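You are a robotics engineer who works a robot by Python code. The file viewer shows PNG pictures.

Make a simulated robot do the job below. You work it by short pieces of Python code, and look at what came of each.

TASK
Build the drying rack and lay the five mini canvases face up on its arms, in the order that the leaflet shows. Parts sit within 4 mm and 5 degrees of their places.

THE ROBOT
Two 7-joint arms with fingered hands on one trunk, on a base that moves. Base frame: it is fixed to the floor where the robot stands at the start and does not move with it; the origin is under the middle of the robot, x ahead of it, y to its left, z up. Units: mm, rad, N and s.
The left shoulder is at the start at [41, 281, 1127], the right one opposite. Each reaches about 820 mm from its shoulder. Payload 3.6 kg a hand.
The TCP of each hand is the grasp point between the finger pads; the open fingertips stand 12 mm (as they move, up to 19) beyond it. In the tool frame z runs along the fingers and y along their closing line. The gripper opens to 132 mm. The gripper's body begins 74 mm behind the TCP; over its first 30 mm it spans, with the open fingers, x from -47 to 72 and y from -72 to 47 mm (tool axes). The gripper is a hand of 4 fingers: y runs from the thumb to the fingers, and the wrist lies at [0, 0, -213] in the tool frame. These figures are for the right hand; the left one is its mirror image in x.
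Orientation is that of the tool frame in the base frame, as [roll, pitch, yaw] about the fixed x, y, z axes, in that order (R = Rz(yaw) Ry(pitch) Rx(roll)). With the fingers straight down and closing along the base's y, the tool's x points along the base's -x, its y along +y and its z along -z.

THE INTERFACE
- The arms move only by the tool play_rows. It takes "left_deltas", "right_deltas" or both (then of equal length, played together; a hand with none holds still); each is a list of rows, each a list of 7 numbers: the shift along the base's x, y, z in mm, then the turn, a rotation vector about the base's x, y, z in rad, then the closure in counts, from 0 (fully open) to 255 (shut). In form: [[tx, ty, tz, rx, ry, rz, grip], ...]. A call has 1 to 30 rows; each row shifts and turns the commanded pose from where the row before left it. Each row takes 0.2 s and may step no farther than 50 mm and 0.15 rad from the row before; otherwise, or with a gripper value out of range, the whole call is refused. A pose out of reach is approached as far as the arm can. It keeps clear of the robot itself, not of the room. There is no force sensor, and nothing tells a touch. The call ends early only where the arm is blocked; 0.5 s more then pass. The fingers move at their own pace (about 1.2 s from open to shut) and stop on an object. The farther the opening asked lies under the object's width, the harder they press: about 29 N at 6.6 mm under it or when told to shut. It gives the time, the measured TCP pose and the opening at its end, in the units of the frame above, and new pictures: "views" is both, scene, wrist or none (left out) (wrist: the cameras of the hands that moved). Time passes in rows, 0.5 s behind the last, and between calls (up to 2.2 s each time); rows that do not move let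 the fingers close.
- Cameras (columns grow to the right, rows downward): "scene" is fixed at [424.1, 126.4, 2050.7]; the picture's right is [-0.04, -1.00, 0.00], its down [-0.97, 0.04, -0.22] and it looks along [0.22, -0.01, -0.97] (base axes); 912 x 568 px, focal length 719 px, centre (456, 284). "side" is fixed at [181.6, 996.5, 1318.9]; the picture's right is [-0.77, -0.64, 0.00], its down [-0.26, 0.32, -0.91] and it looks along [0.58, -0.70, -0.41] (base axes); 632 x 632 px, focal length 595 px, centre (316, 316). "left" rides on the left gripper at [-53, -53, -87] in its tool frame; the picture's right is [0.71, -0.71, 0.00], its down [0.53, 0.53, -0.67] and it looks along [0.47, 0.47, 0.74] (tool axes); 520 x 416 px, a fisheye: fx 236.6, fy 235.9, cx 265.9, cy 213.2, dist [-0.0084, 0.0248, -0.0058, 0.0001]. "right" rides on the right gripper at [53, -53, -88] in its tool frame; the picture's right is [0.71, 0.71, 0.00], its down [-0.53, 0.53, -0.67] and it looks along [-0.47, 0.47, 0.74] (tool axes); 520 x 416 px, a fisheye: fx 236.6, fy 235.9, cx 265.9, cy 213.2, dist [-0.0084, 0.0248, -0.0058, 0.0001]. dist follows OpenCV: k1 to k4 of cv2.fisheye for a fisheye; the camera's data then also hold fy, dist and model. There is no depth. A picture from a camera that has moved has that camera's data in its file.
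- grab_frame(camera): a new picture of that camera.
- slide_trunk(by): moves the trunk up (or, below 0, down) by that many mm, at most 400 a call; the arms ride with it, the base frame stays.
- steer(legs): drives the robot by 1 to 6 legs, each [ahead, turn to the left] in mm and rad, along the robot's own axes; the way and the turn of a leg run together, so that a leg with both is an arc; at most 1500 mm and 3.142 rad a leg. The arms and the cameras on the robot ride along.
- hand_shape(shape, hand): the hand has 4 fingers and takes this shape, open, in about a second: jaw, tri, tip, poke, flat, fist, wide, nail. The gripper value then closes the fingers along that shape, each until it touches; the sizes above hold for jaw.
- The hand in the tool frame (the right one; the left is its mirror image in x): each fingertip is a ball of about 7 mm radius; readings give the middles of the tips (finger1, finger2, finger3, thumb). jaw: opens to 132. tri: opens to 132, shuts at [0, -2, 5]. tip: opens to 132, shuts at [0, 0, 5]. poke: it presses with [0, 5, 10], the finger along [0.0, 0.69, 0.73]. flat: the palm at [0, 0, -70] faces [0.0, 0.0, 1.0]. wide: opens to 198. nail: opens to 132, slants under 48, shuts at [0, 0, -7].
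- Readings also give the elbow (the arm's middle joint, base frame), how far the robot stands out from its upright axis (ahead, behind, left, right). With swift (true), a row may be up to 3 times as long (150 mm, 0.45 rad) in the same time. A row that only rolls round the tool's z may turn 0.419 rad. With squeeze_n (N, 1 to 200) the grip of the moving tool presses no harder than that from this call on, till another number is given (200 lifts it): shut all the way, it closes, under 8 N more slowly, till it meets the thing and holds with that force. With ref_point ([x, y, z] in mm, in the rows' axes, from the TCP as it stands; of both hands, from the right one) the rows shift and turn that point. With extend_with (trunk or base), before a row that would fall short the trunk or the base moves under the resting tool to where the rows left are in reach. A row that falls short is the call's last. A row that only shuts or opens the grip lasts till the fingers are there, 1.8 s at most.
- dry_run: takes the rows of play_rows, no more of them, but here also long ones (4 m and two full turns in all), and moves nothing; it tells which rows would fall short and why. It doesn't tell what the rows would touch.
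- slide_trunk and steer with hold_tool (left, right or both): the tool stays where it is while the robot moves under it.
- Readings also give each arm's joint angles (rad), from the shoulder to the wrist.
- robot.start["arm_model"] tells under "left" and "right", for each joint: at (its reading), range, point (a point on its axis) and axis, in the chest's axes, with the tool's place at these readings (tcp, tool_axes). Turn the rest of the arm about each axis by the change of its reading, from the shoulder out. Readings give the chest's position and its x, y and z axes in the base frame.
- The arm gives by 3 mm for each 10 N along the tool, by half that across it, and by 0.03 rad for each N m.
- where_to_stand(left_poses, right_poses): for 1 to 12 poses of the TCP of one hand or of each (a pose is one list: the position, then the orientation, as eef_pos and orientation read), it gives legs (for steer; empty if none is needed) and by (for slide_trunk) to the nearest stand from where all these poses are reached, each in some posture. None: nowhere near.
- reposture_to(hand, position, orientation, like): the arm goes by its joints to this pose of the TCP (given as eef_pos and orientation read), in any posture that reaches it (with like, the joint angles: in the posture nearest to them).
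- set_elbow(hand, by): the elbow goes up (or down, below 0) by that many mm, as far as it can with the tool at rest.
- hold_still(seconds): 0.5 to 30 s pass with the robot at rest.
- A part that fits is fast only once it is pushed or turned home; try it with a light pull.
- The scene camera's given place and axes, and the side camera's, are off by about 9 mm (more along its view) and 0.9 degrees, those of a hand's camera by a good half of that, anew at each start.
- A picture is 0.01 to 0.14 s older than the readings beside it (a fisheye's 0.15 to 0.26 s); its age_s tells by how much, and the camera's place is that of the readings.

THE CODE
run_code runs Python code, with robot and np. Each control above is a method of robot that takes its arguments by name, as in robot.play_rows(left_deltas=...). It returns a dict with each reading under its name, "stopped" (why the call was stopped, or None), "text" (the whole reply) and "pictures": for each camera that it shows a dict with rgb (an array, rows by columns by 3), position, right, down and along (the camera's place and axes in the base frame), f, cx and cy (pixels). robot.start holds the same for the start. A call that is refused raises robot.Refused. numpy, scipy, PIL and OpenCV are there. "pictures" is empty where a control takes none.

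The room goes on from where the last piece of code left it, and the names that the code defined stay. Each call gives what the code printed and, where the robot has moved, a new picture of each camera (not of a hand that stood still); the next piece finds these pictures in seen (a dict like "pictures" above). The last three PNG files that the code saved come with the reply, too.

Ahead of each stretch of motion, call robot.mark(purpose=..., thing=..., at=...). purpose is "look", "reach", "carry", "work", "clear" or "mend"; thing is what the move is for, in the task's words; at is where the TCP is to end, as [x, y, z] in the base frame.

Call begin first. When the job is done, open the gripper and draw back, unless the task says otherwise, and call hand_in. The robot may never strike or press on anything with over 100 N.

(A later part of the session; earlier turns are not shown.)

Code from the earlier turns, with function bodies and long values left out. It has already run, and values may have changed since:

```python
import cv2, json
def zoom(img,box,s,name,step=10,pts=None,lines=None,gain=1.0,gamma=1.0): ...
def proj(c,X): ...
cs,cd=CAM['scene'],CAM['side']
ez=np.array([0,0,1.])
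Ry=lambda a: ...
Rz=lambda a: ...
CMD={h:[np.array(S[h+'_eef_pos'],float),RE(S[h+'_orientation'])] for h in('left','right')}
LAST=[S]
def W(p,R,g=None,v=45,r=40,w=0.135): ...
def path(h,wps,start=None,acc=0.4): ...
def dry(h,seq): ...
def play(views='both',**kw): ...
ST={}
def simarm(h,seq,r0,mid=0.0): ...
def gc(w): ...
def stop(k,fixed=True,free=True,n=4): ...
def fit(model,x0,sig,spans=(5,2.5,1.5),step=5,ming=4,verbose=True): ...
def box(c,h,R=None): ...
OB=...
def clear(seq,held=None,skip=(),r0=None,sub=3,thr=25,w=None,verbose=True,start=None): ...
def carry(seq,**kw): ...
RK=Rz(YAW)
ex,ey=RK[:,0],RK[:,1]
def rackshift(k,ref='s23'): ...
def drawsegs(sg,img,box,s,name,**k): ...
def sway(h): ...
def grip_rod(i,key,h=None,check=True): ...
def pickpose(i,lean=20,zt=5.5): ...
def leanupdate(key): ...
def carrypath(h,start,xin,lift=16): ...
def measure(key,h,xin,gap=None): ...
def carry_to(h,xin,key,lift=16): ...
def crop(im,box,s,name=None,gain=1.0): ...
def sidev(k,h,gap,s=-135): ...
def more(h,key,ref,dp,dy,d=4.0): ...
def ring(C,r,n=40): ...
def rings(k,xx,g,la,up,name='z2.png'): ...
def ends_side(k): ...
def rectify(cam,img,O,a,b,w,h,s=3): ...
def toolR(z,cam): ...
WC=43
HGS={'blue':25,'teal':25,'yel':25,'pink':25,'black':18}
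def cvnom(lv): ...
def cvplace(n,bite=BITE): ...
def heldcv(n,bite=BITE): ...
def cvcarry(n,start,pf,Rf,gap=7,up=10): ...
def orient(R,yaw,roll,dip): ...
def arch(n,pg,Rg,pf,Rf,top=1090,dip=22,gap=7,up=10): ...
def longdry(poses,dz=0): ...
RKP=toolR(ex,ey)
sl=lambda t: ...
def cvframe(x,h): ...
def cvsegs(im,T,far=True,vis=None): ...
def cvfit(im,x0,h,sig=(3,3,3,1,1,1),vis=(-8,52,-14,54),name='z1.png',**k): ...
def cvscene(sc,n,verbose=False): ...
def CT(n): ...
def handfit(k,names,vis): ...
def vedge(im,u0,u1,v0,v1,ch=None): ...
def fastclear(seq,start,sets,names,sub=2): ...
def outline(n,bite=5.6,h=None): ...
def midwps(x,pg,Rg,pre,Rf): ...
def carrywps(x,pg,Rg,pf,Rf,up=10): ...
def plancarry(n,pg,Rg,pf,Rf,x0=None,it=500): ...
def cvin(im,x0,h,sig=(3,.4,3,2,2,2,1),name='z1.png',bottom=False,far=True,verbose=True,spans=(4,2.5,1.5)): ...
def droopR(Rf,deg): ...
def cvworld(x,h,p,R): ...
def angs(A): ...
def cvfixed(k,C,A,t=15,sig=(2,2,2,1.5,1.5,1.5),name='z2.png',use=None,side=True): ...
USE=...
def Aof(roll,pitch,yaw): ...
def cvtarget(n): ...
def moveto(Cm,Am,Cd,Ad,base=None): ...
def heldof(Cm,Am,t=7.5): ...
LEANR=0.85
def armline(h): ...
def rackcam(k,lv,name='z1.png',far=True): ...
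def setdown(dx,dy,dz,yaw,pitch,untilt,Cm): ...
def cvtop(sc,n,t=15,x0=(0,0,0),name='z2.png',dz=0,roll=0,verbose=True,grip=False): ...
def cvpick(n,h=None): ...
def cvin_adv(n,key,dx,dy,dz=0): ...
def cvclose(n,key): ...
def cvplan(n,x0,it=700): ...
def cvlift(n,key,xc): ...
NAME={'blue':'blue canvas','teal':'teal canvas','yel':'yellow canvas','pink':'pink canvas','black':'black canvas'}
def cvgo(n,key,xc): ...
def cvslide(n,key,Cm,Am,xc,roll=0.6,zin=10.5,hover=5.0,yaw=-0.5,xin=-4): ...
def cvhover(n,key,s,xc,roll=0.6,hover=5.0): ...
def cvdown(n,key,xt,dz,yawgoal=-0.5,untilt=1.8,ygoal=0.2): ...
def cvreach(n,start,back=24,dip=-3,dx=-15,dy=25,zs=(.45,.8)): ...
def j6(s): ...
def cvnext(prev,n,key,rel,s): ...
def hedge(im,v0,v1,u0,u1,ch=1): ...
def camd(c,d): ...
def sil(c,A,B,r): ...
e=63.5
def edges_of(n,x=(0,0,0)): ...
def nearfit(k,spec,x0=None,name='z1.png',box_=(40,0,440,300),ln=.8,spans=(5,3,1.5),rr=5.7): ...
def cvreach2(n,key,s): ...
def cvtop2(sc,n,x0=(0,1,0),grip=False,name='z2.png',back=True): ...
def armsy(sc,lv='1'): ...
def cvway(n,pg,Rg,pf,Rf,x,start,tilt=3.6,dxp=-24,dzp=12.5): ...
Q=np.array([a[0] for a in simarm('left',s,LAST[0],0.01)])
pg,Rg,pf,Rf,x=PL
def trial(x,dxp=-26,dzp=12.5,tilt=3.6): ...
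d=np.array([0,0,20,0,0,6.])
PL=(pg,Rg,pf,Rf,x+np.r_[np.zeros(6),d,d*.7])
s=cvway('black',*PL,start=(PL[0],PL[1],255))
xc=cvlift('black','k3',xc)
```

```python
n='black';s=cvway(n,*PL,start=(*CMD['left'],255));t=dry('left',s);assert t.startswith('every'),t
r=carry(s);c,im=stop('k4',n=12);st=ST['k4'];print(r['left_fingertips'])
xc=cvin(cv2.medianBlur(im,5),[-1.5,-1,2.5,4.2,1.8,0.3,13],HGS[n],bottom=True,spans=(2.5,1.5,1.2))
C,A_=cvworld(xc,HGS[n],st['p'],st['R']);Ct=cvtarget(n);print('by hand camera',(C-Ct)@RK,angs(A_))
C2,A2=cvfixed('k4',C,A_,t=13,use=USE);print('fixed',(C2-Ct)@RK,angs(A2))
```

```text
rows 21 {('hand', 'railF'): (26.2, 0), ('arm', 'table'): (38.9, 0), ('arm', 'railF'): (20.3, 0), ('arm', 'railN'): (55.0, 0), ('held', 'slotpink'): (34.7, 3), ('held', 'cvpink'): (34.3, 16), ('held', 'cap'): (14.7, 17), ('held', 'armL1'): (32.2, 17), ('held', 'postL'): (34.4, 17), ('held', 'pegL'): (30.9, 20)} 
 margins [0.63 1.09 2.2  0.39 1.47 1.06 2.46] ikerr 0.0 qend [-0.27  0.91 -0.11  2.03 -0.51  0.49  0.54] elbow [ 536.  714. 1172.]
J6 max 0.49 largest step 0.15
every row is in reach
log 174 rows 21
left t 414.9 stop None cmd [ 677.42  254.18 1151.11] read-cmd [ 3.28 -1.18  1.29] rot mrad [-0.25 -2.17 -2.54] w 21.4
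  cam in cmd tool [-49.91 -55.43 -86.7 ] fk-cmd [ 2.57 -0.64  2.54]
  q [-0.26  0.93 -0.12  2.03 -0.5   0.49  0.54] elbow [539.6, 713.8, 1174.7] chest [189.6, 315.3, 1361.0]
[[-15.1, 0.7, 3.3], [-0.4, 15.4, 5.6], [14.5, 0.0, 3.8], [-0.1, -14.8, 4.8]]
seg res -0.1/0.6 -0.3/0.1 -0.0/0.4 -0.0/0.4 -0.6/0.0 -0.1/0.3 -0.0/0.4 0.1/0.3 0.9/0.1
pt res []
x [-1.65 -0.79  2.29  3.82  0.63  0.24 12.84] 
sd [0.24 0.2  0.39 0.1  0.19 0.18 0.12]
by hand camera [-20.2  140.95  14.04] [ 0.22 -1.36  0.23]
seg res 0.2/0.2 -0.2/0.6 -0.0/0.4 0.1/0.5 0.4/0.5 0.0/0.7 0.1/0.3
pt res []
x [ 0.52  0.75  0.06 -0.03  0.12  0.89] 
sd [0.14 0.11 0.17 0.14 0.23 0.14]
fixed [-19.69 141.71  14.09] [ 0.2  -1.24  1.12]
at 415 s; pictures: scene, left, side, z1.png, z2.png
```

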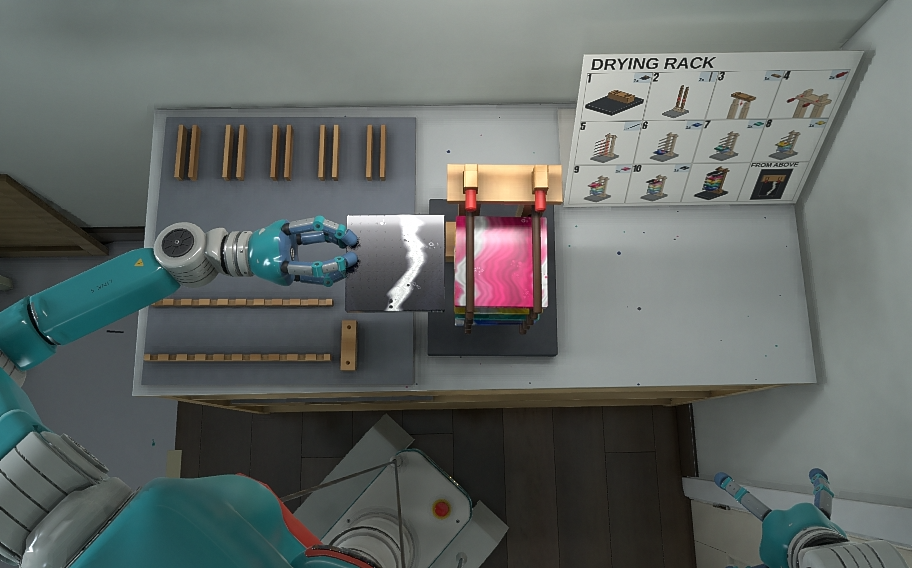

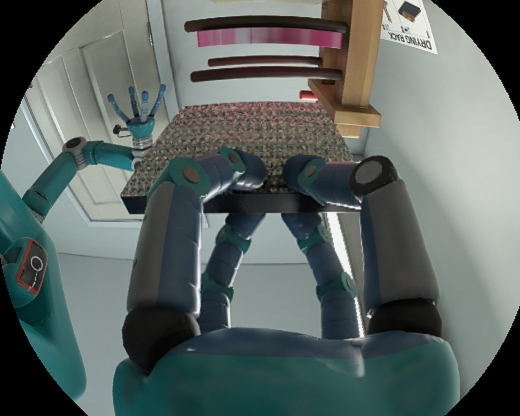

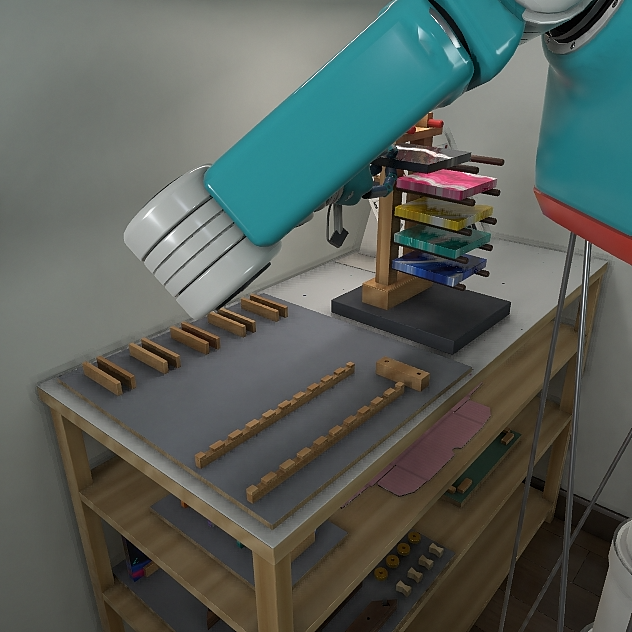

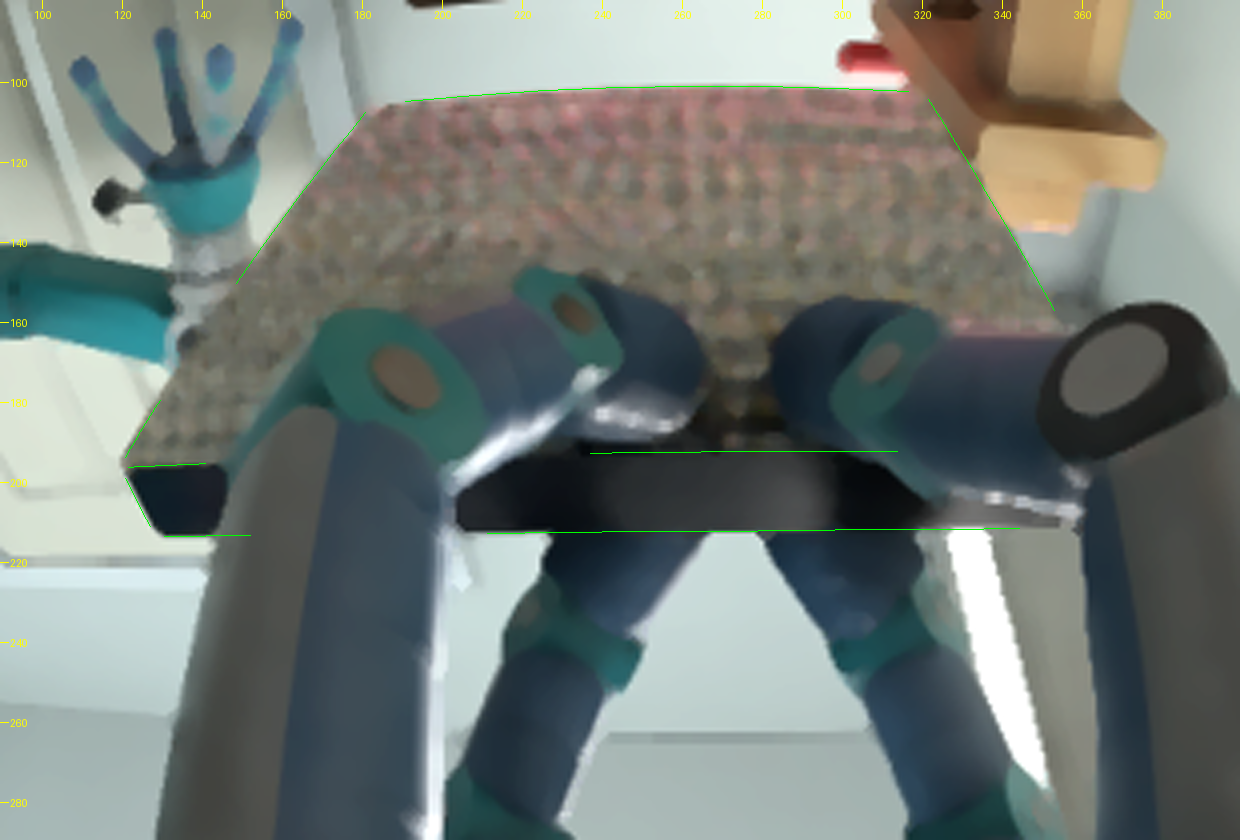

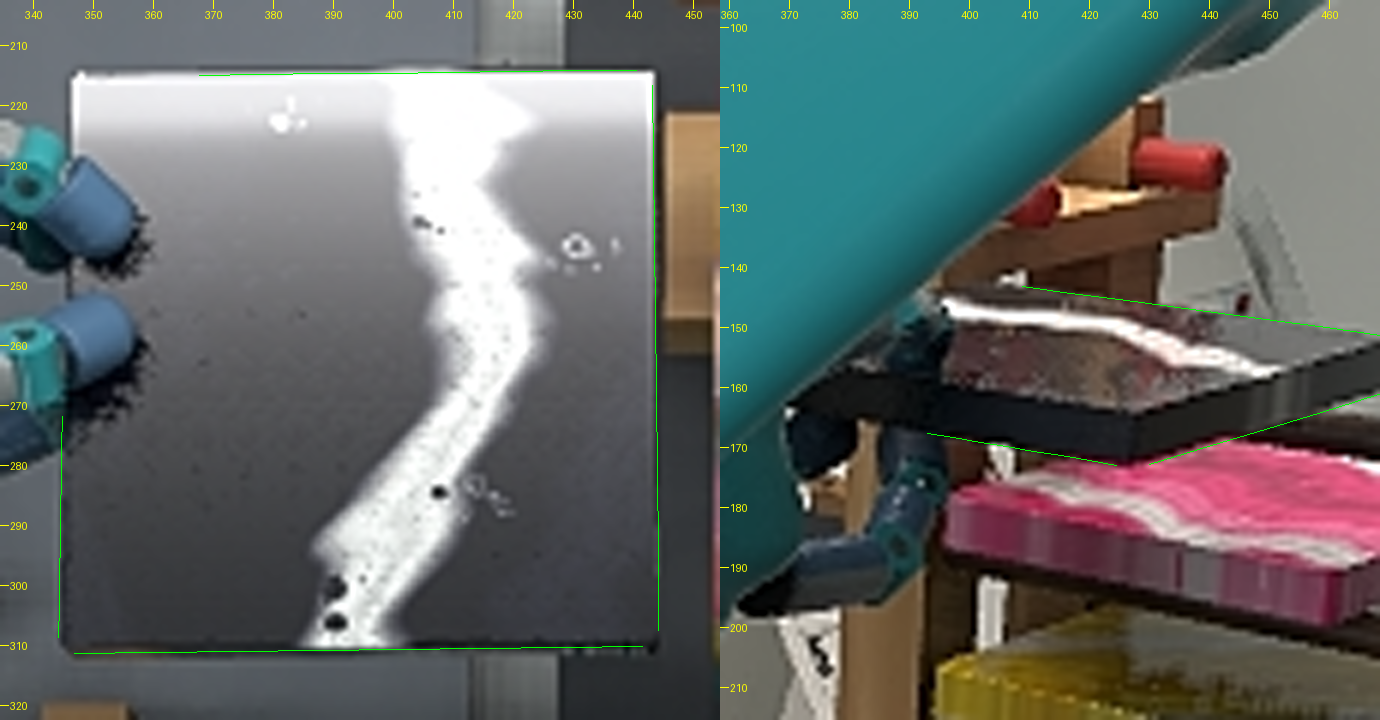

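```python
n='black';Ct=cvtarget(n);Cm=Ct+RK@[-19.8,141.3,14.05];Am=Aof(0.2,-1.3,0.85);OB.pop(n,None)
Ad=Aof(0.5,-LEANR,-0.2)
Ps=[moveto(Cm,Am,Ct+y*ey+x*ex+[0,0,z],Ad) for x,y,z in [(-15,112,10),(-9,22,7),(-1.2,2.5,4.0)]]
s=path('left',[W(*Ps[0],v=30,r=12),W(*Ps[1],v=34,r=10),W(*Ps[2],v=14)]);s+=s[-1:]*2
clear(s,held=heldof(Cm,Am),w=20,thr=25);j6(s);print(dry('left',s))
for i in range(len(s)): clear(s[i:i+1],held=heldof(Cm,Am),w=20,thr=12,start=s[max(i-1,0)],r0=None) if i>3 and i<len(s)-2 else None
pe=Ps[2][0]+[0,0,-4]+1*ex-1.5*ey
clear([(pe,droopR(Ps[2][1],-1.8),gc(WC))],w=44,thr=15,start=(pe,droopR(Ps[2][1],-1.8),gc(WC)))
```

```text
rows 9 {('held', 'cap'): (3.1, 6), ('held', 'armL1'): (2.3, 6), ('held', 'pegL'): (16.7, 2), ('held', 'postL'): (13.0, 8), ('held', 'armR1'): (1.6, 8), ('held', 'postR'): (13.3, 6), ('held', 'pegR'): (18.3, 4), ('hand', 'armL1'): (1.4, 6), ('hand', 'cap'): (14.6, 8), ('hand', 'cvpink'): (15.7, 8), ('hand', 'pegL'): (22.2, 6)} 
 margins [0.93 1.21 2.09 0.5  2.28 1.53 2.4 ] ikerr 0.0 qend [ 0.2   0.81 -0.47  1.81 -0.58  0.3   0.6 ] elbow [ 608.  600. 1148.]
  J6 max 0.48 largest step 0.10 end [ 0.2   0.8  -0.47  1.81 -0.59  0.3   0.61]
  J6 max 0.48 largest step 0.10 end [ 0.2   0.81 -0.47  1.81 -0.58  0.3   0.6 ]
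  J6 max 0.48 largest step 0.11 end [ 0.2   0.81 -0.48  1.81 -0.57  0.29  0.59]
every row is in reach
rows 1 {('held', 'cap'): (5.3, 0), ('held', 'armL1'): (4.5, 0), ('held', 'armR1'): (3.7, 0)} 
 margins [1.3  1.23 2.12 0.66 2.28 1.71 2.39] ikerr 0.0 qend [ 0.15  0.83 -0.45  1.85 -0.58  0.3   0.61] elbow [ 602.  616. 1150.]
rows 1 {('held', 'cap'): (3.1, 0), ('held', 'armR1'): (2.3, 0), ('held', 'armL1'): (3.0, 0), ('hand', 'armL1'): (6.3, 0)} 
 margins [1.34 1.22 2.1  0.69 2.27 1.71 2.39] ikerr 0.0 qend [ 0.18  0.81 -0.46  1.82 -0.59  0.3   0.61] elbow [ 606.  605. 1148.]
rows 1 {('hand', 'armL1'): (1.4, 0), ('held', 'cap'): (3.1, 0), ('held', 'armR1'): (1.6, 0), ('held', 'armL1'): (2.3, 0)} 
 margins [1.35 1.21 2.1  0.71 2.27 1.71 2.39] ikerr 0.0 qend [ 0.2   0.81 -0.47  1.81 -0.59  0.3   0.61] elbow [ 608.  600. 1147.]
rows 1 {('hand', 'cap'): (7.5, 0), ('hand', 'pegL'): (14.0, 0), ('hand', 'armL1'): (1.9, 0), ('hand', 'cvpink'): (5.3, 0)} 
 margins [1.37 1.24 2.06 0.71 2.27 1.74 2.37] ikerr 0.0 qend [ 0.22  0.84 -0.5   1.81 -0.6   0.27  0.64] elbow [ 615.  601. 1155.]
at 415 s; pictures: scene, side
```

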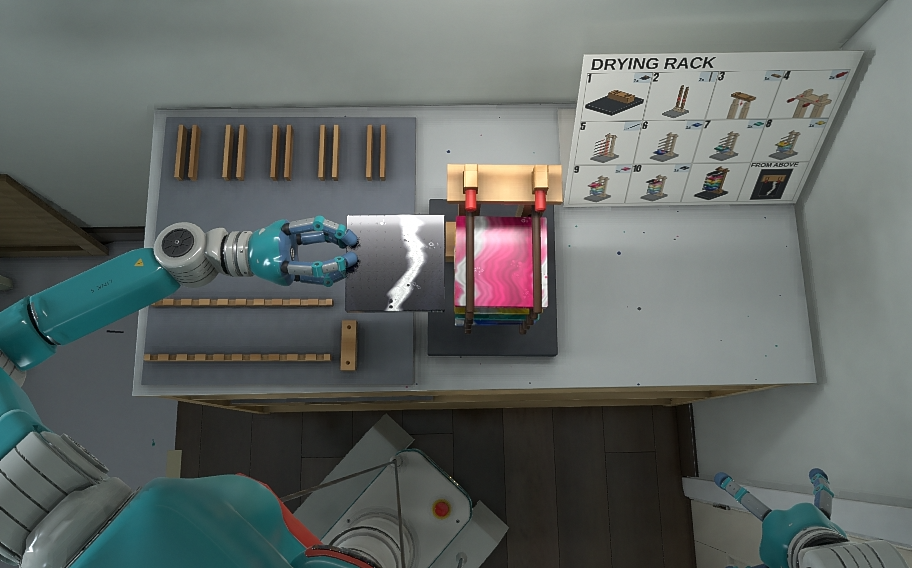

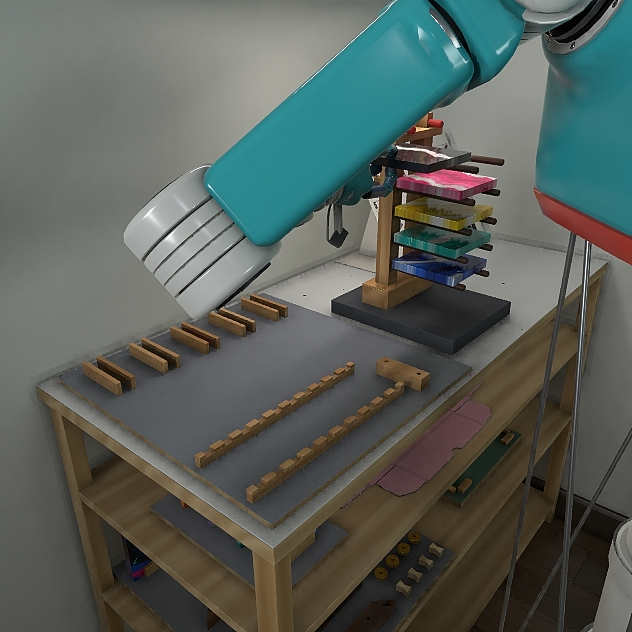

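```python
Ps=[moveto(Cm,Am,Ct+y*ey+x*ex+[0,0,z],Ad) for x,y,z in [(-15,112,10),(-10,22,7.5),(-2.5,3,4.3)]]
s=path('left',[W(*Ps[0],v=30,r=12),W(*Ps[1],v=34,r=10),W(*Ps[2],v=14)]);s+=s[-1:]*2
clear(s,held=heldof(Cm,Am),w=20,thr=12)
r=carry(s);c,im=stop('k5',n=14);st=ST['k5'];rackshift('k5','s44')
x=cvin(cv2.medianBlur(im,5),xc,HGS[n],bottom=True,spans=(2,1.5,1.2),verbose=False);print('in hand',x)
C,A_=cvworld(x,HGS[n],st['p'],st['R']);print('by hand camera and arm',(C-Ct)@RK,angs(A_))
def cvtopk(sc,x0,dz=0,roll=0,t=15,grip=True,name='z2.png'):
    def mm(x):
        Q=Aof(roll,-LEANR,x[2]);O=Ct+RK@[x[0],x[1],dz];T=lambda a,b,z=1:O+Q@np.array([a,b,z*t/2]);S_=lambda a,b:(cs,sc,T(*a),T(*b),.2)
        return [S_((-e,34,-1),(-e,-30,-1)),S_((-e,61,-1),(-e,52,-1)),S_((-20 if grip else 45,e),(-60,e)),S_((40,-e),(-60,-e))],[]
    x=fit(mm,x0,[3,3,2],spans=(3,2,1.2),step=2,ming=1.5)
    if name: u,v=proj(cs,Ct).astype(int);drawsegs(mm(x)[0],sc,(u-60,v-62,u+60,v+62),8,name,gain=1.6)
    return x
xt=cvtopk(st['sc'],(-2.5,3,-.2),dz=((C-Ct)@RK)[2],roll=.5,t=13)
```

```text
rows 9 {('held', 'armL1'): (2.7, 8), ('held', 'cap'): (3.2, 6), ('held', 'armR1'): (1.9, 8), ('hand', 'armL1'): (2.0, 8)} 
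 margins [0.93 1.21 2.09 0.5  2.28 1.53 2.39] ikerr 0.0 qend [ 0.2   0.81 -0.47  1.81 -0.59  0.29  0.6 ] elbow [ 607.  601. 1148.]
log 175 rows 9
left t 417.2 stop None cmd [ 690.56  115.02 1141.58] read-cmd [ 3.04 -1.22  0.32] rot mrad [4.22 1.39 3.43] w 20.9
  cam in cmd tool [-50.62 -54.46 -85.88] fk-cmd [ 2.86 -0.87  2.22]
  q [ 0.21  0.82 -0.48  1.81 -0.58  0.28  0.61] elbow [608.8, 603.2, 1148.2] chest [189.9, 315.0, 1361.0]
shift px: left top [0.22 3.1 ] right top [0.07 3.44] slab [-0.45 -0.81] [  8.72 -10.52]
in hand [-0.64 -2.02  1.27  5.27 -0.04  0.37 12.97]
by hand camera and arm [-2.88  1.49  3.39] [ 2.22 -0.83  0.19]
seg res 0.3/0.7 -0.1/0.2 0.3/0.1 -0.5/0.4
pt res []
x [-0.19  3.05  0.82] 
sd [0.2  0.15 0.19]
at 417 s; pictures: scene, left, side, z1.png, z2.png
```

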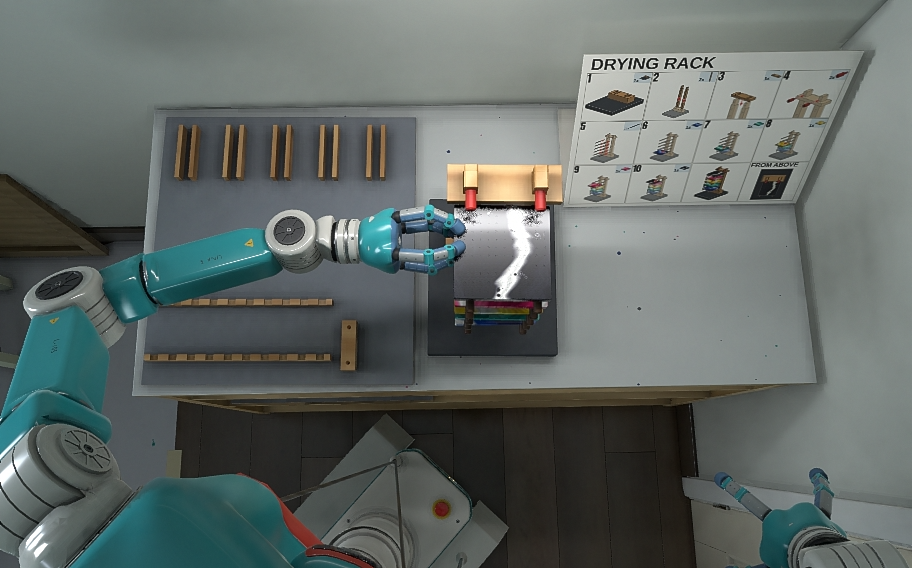

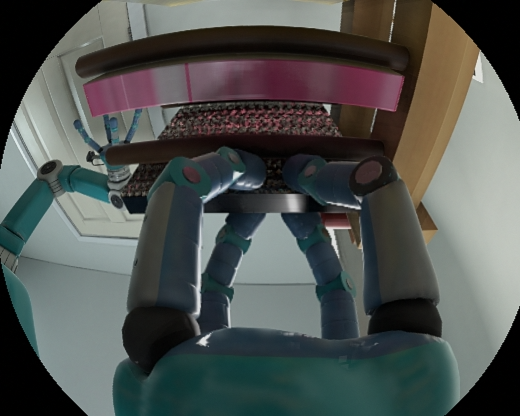

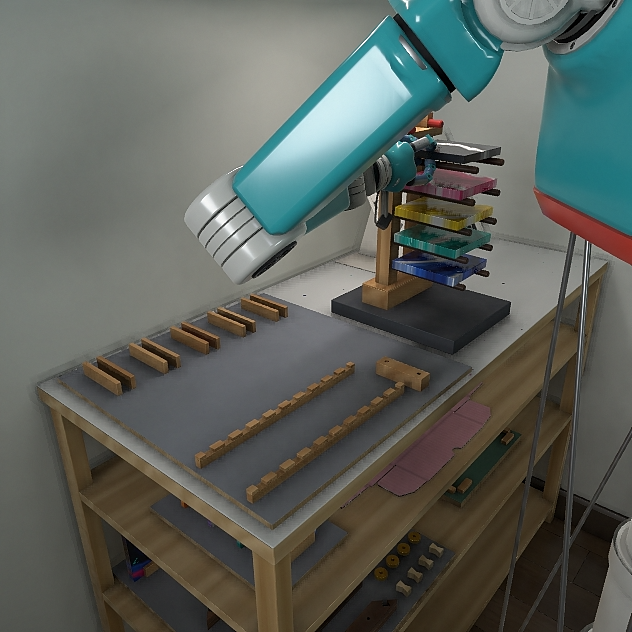

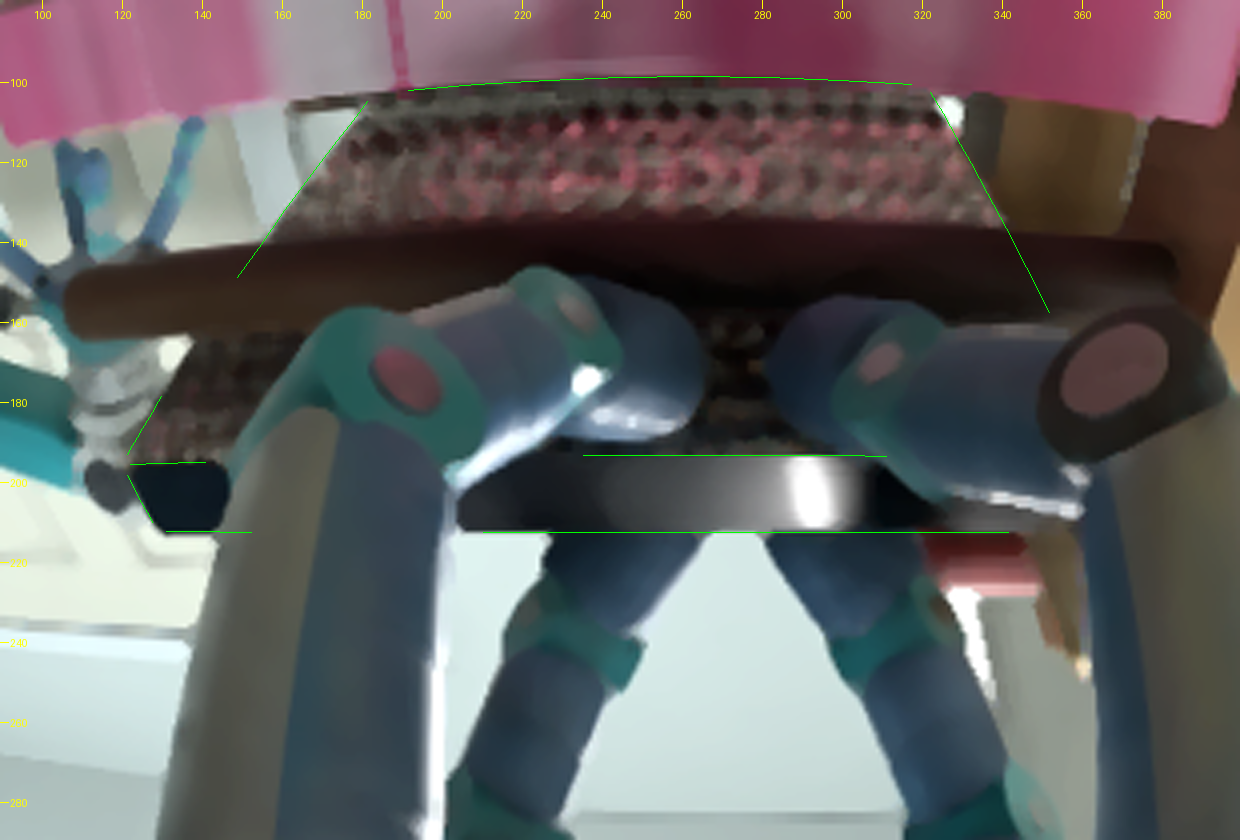

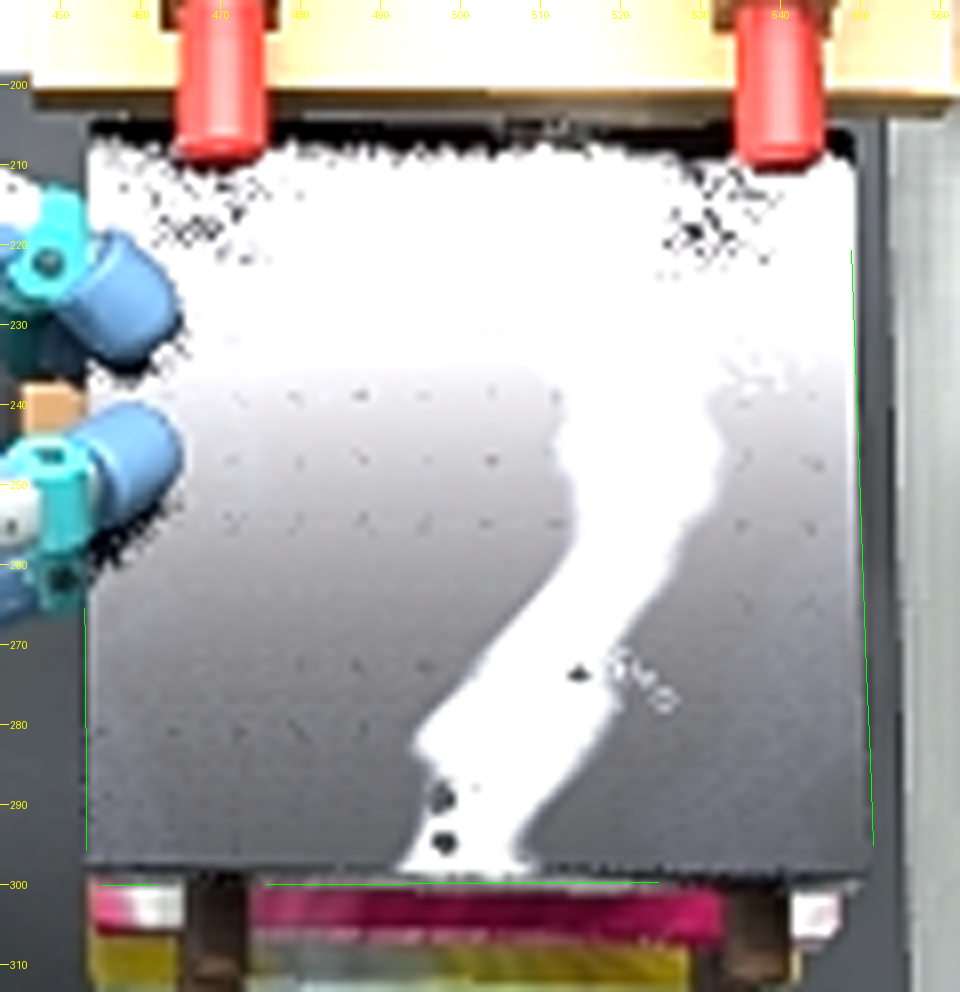

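```python
def cvtopk(sc,x0,dz=0,roll=0,t=15,grip=True,name='z2.png',spans=(1.5,1.2,1.0),gain=1.6):
    def mm(x):
        Q=Aof(roll,-LEANR,x[2]);O=Ct+RK@[x[0],x[1],dz];T=lambda a,b,z=1:O+Q@np.array([a,b,z*t/2]);S_=lambda a,b:(cs,sc,T(*a),T(*b),.2)
        return [S_((-e,34,-1),(-e,12,-1)),S_((-e,-16,-1),(-e,-32,-1)),S_((-e,61,-1),(-e,52,-1)),S_((-20 if grip else 45,e),(-50,e)),S_((40,-e),(-25,-e)),S_((e,32),(e,-5)),S_((e,-22),(e,-35)),S_((e,61),(e,53))],[]
    x=fit(mm,x0,[3,3,2],spans=spans,step=2,ming=1.5)
    if name: u,v=proj(cs,Ct).astype(int);drawsegs(mm(x)[0],sc,(u-60,v-62,u+60,v+62),8,name,gain=gain,gamma=.75)
    return x
xt=cvtopk(st['sc'],(-2,2.5,-.3),dz=4.2,roll=.7,t=13,gain=1)
print('arm edge',vedge(im,270,280,128,150,0))
```

```text
seg res 0.3/0.2 -0.1/0.1 0.2/0.3 0.7/0.1 -0.5/0.2 -0.0/0.1 -0.3/0.1 -0.2/0.0
pt res []
x [-1.78  2.97 -0.11] 
sd [0.08 0.18 0.14]
arm edge 131.31
at 417 s; pictures: z2.png
```

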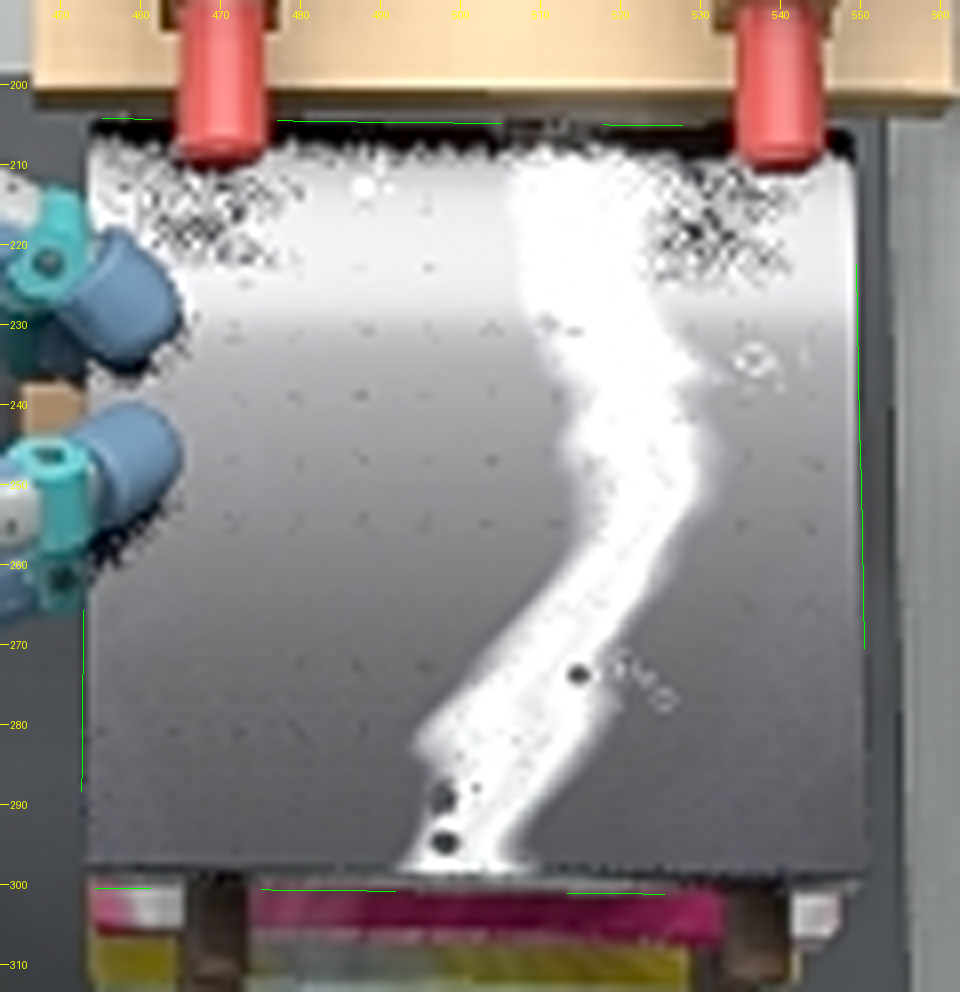

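```python
p0,R0=CMD['left'][0].copy(),CMD['left'][1].copy();dR=Rz(-0.5-xt[2]);dz=-4.6
p1=Ct+dR@(p0-Ct)+(0.1-xt[0])*ex-(xt[1]-0.4)*ey;R1=dR@R0
s=[(p1+[0,0,dz*.25],R1,255),(p1+[0,0,dz*.6],droopR(R1,-.5),255),(p1+[0,0,dz],droopR(R1,-1.6),255)];s+=s[-1:]*2
clear(s,w=18,thr=15);r=carry(s);c,im=stop('k6',n=14,free=False);rackshift('k6','s44')
zoom(im,(90,80,400,290),4,'z1.png',step=20,gain=1.6)
xt2=cvtopk(ST['k6']['sc'],(0,.8,-.4),t=13,gain=1,spans=(2,1.5,1))
```

```text
rows 5 {('hand', 'armL1'): (-1.1, 2), ('hand', 'cap'): (12.5, 4), ('hand', 'cvpink'): (12.0, 4)} 
 margins [1.36 1.21 2.06 0.71 2.28 1.7  2.38] ikerr 0.0 qend [ 0.22  0.83 -0.51  1.8  -0.58  0.28  0.62] elbow [ 615.  600. 1155.]
log 176 rows 5
left t 418.7 stop None cmd [ 692.77  112.28 1136.98] read-cmd [ 3.63 -0.78  1.62] rot mrad [0.89 1.3  1.13] w 20.9
  cam in cmd tool [-50.8  -54.55 -86.29] fk-cmd [ 1.95 -0.78  2.78]
  q [ 0.23  0.84 -0.51  1.8  -0.58  0.28  0.63] elbow [619.0, 599.3, 1156.7] chest [189.8, 315.2, 1361.0]
shift px: left top [0.56 3.53] right top [0.46 3.74] slab [-0.48 -0.8 ] [ 9.9  -9.73]
seg res 1.0/0.6 0.1/0.1 0.0/0.0 -0.1/0.1 0.1/0.2 0.1/0.2 -0.2/0.1 -0.6/0.0
pt res []
x [-0.15  1.5  -0.94] 
sd [0.08 0.11 0.11]
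at 419 s; pictures: scene, left, side, z1.png, z2.png
```

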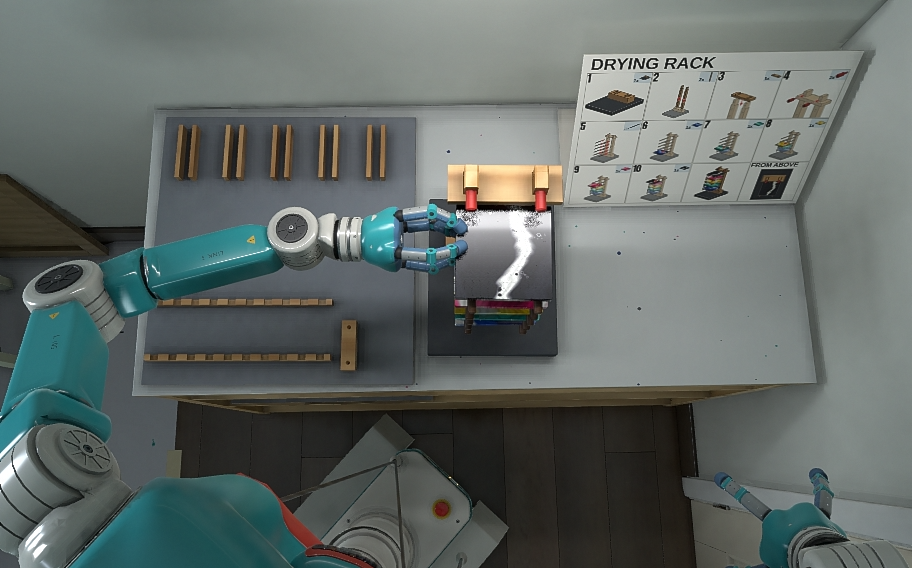

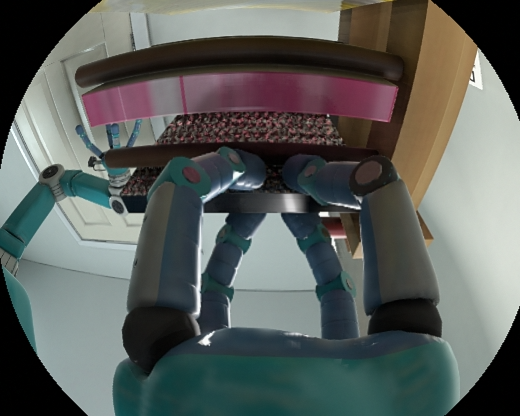

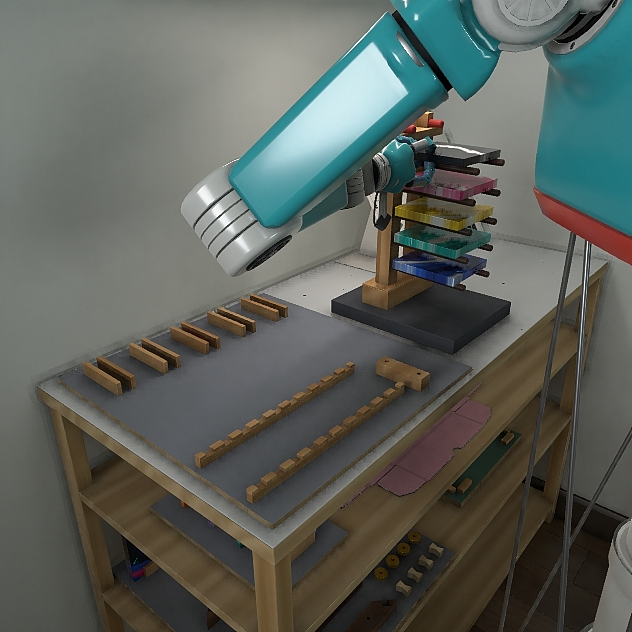

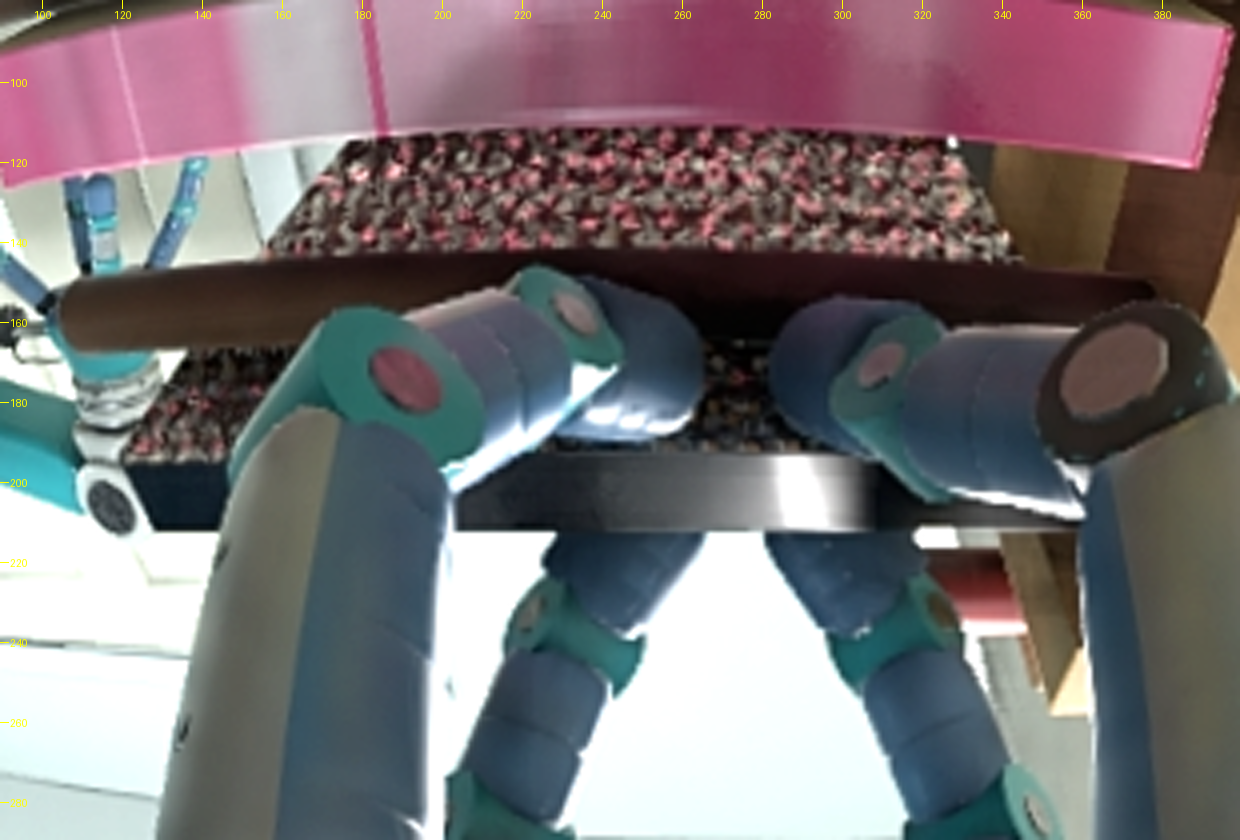

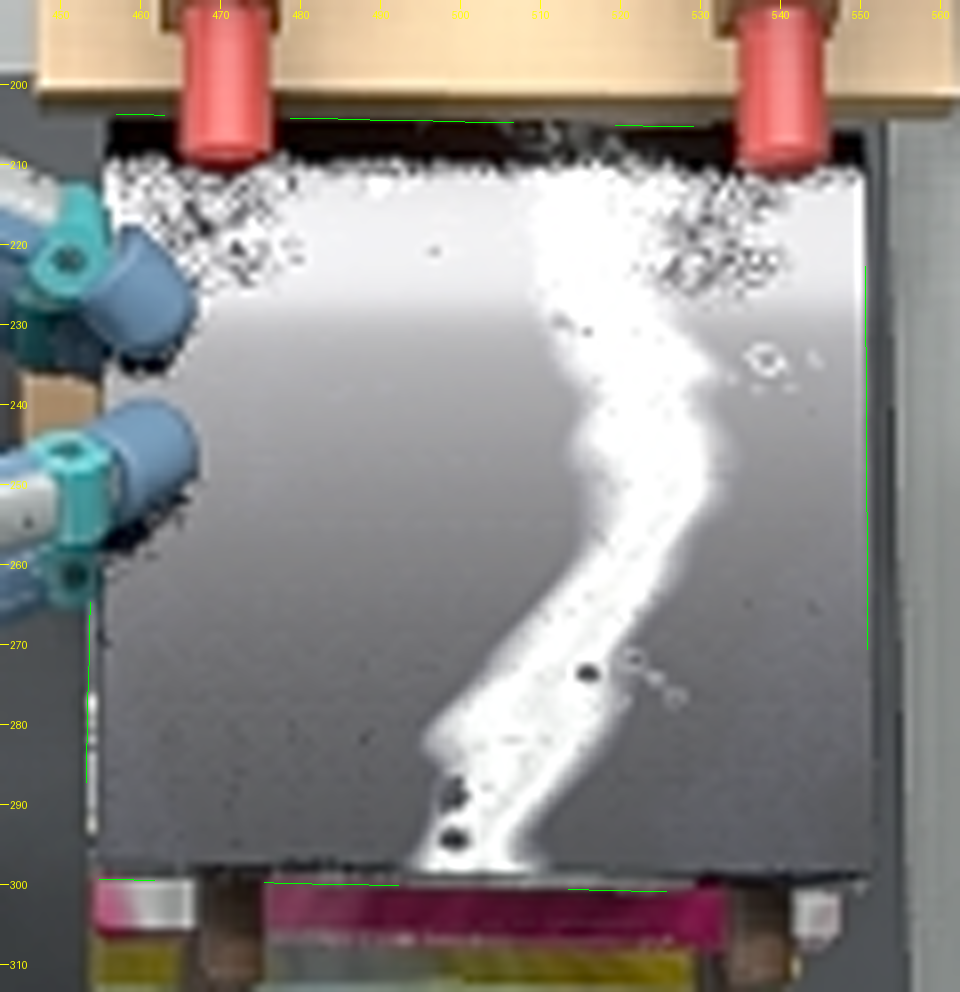

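```python
OB['cvblack']=box(Ct+.5*ey,[63.5,63.5,7.5],Aof(0,-.85,-.5))
p0,R0=CMD['left'][0].copy(),CMD['left'][1].copy()
robot.mark(purpose='clear',thing=NAME['black'],at=list(map(float,p0+22*ey)))
r=play(left=[(p0,R0,gc(WC))]);c,im=stop('k7',n=16,free=False);print(np.array(r['left_fingertips'])@R0.T@RK)
rackshift('k7','s44')
def cvtopk(sc,x0,dz=0,roll=0,t=15,grip=True,name='z2.png',spans=(1.5,1.2,1.0),gain=1.6):
    def mm(x):
        Q=Aof(roll,-LEANR,x[2]);O=Ct+RK@[x[0],x[1],dz];T=lambda a,b,z=1:O+Q@np.array([a,b,z*t/2]);S_=lambda a,b:(cs,sc,T(*a),T(*b),.2)
        return [S_((-e,30,-1),(-e,12,-1)),S_((-e,-16,-1),(-e,-32,-1)),S_((-e,61,-1),(-e,52,-1)),S_((55,e),(48,e)) if grip else S_((55,e),(5,e)),S_((55,-e),(-25,-e)),S_((e,32),(e,-5)),S_((e,-22),(e,-35)),S_((e,61),(e,53))],[]
    x=fit(mm,x0,[3,3,2],spans=spans,step=2,ming=1.5)
    if name: u,v=proj(cs,Ct).astype(int);drawsegs(mm(x)[0],sc,(u-60,v-62,u+60,v+62),8,name,gain=gain,gamma=.75)
    return x
xt2=cvtopk(ST['k7']['sc'],(-.5,.8,-.4),gain=1,spans=(2,1.5,1))
```

```text
log 177 rows 1
left t 420.2 stop None cmd [ 692.77  112.28 1136.98] read-cmd [ 3.43 -0.68  1.62] rot mrad [0.89 1.3  1.13] w 44.4
  cam in cmd tool [-50.95 -54.4  -86.38] fk-cmd [ 1.86 -0.3   1.92]
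  q [ 0.23  0.84 -0.51  1.8  -0.58  0.28  0.63] elbow [619.0, 599.3, 1156.7] chest [189.8, 315.2, 1361.0]
[[-19.44  -5.03 -20.05]
 [-20.87  -4.15  19.88]
 [ 19.43  -4.35  20.68]
 [ 21.01  -5.57 -20.09]]
shift px: left top [0.79 3.58] right top [0.69 3.65] slab [-0.49 -0.83] [10.19 -8.8 ]
seg res 0.2/0.4 -0.1/0.1 -0.0/0.2 0.4/0.6 -0.0/0.1 0.2/0.2 -0.0/0.0 -0.4/0.0
pt res []
x [-0.65  0.8  -0.84] 
sd [0.07 0.13 0.12]
at 420 s; pictures: scene, left, side, z2.png
```

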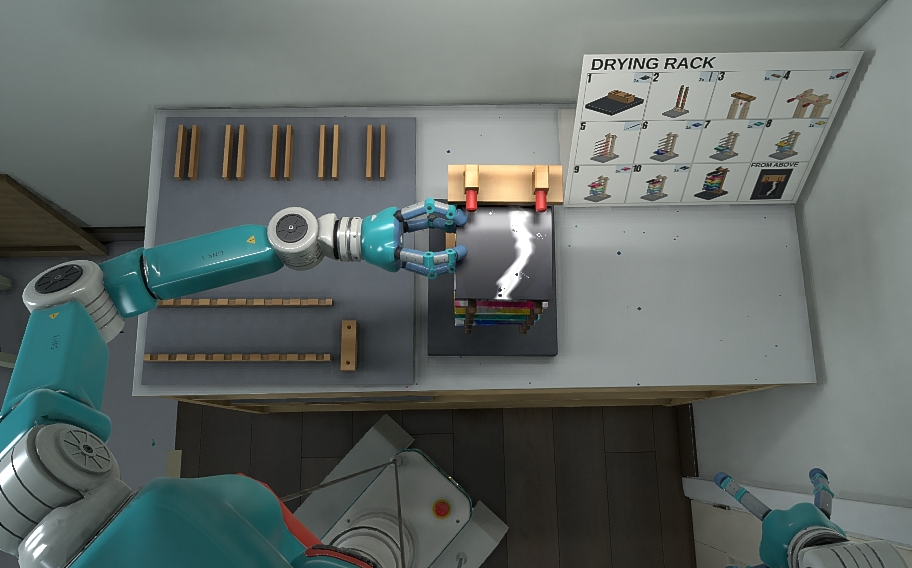

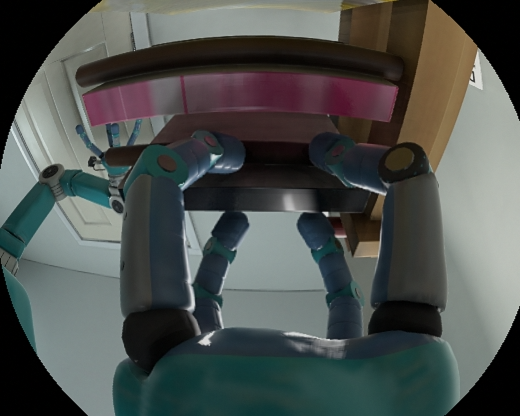

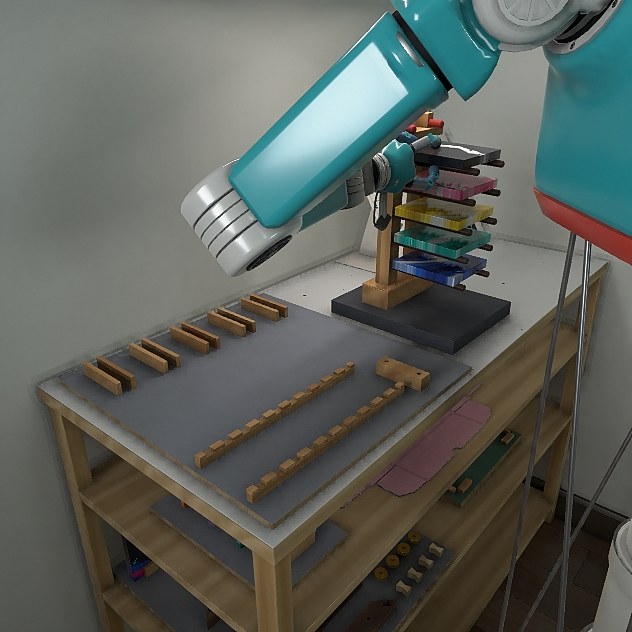

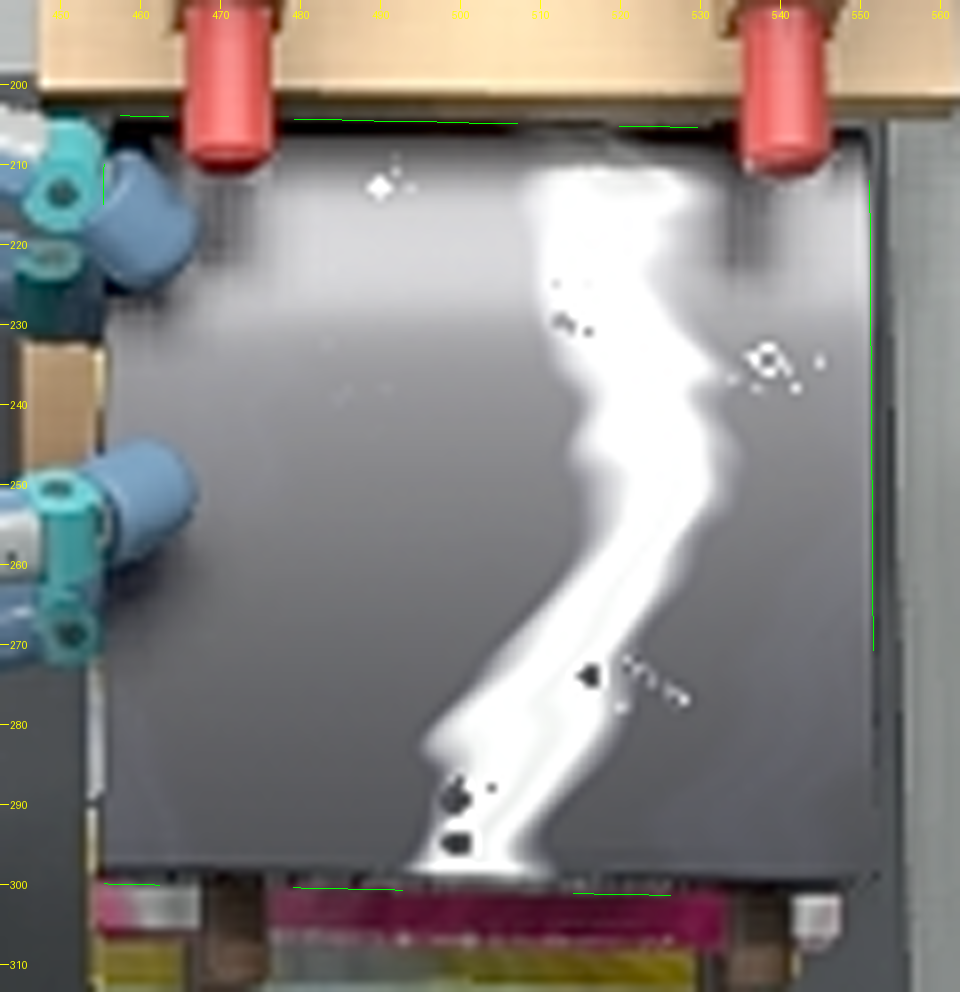

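```python
p0,R0=CMD['left'][0].copy(),CMD['left'][1].copy();pt=p0+3.8*ey+[0,0,-.3]
r=play(left=[(pt,R0,gc(WC))]*2);c,im=stop('k8',n=16,free=False);print(np.array(r['left_fingertips'])@R0.T@RK)
rackshift('k8','s44')
xt2=cvtopk(ST['k8']['sc'],(-.3,1.2,-.8),gain=1,spans=(2,1.5,1))
print(hedge(ST['k8']['sc'],235,243,450,459,0),hedge(ST['k8']['sc'],225,240,547,554,0),[proj(cs,Ct+Aof(0,-LEANR,0)@[22,y,7.5]) for y in(e,-e)])
```

```text
log 178 rows 2
left t 420.8 stop None cmd [ 692.92  116.08 1136.68] read-cmd [ 2.68  0.42 -0.88] rot mrad [0.89 1.3  1.13] w 43.3
  cam in cmd tool [-52.27 -55.02 -87.21] fk-cmd [ 2.36 -0.12  2.26]
  q [ 0.22  0.84 -0.5   1.8  -0.58  0.29  0.62] elbow [614.4, 602.6, 1157.4] chest [189.7, 315.3, 1361.0]
[[-19.44  -5.03 -20.05]
 [-20.87  -4.15  19.88]
 [ 19.43  -4.35  20.68]
 [ 19.45  -5.64 -19.82]]
shift px: left top [0.26 3.14] right top [-0.02  3.47] slab [-0.45 -0.81] [ 9.61 -8.69]
seg res -0.2/0.4 0.0/0.1 0.3/0.0 -0.0/0.1 0.0/0.1 -0.3/0.1 0.2/0.0 0.0/0.3
pt res []
x [-0.06  1.92 -0.7 ] 
sd [0.09 0.13 0.13]
453.91 550.52 [array([455.36, 234.25]), array([551.73, 234.88])]
at 421 s; pictures: scene, left, side, z2.png
```

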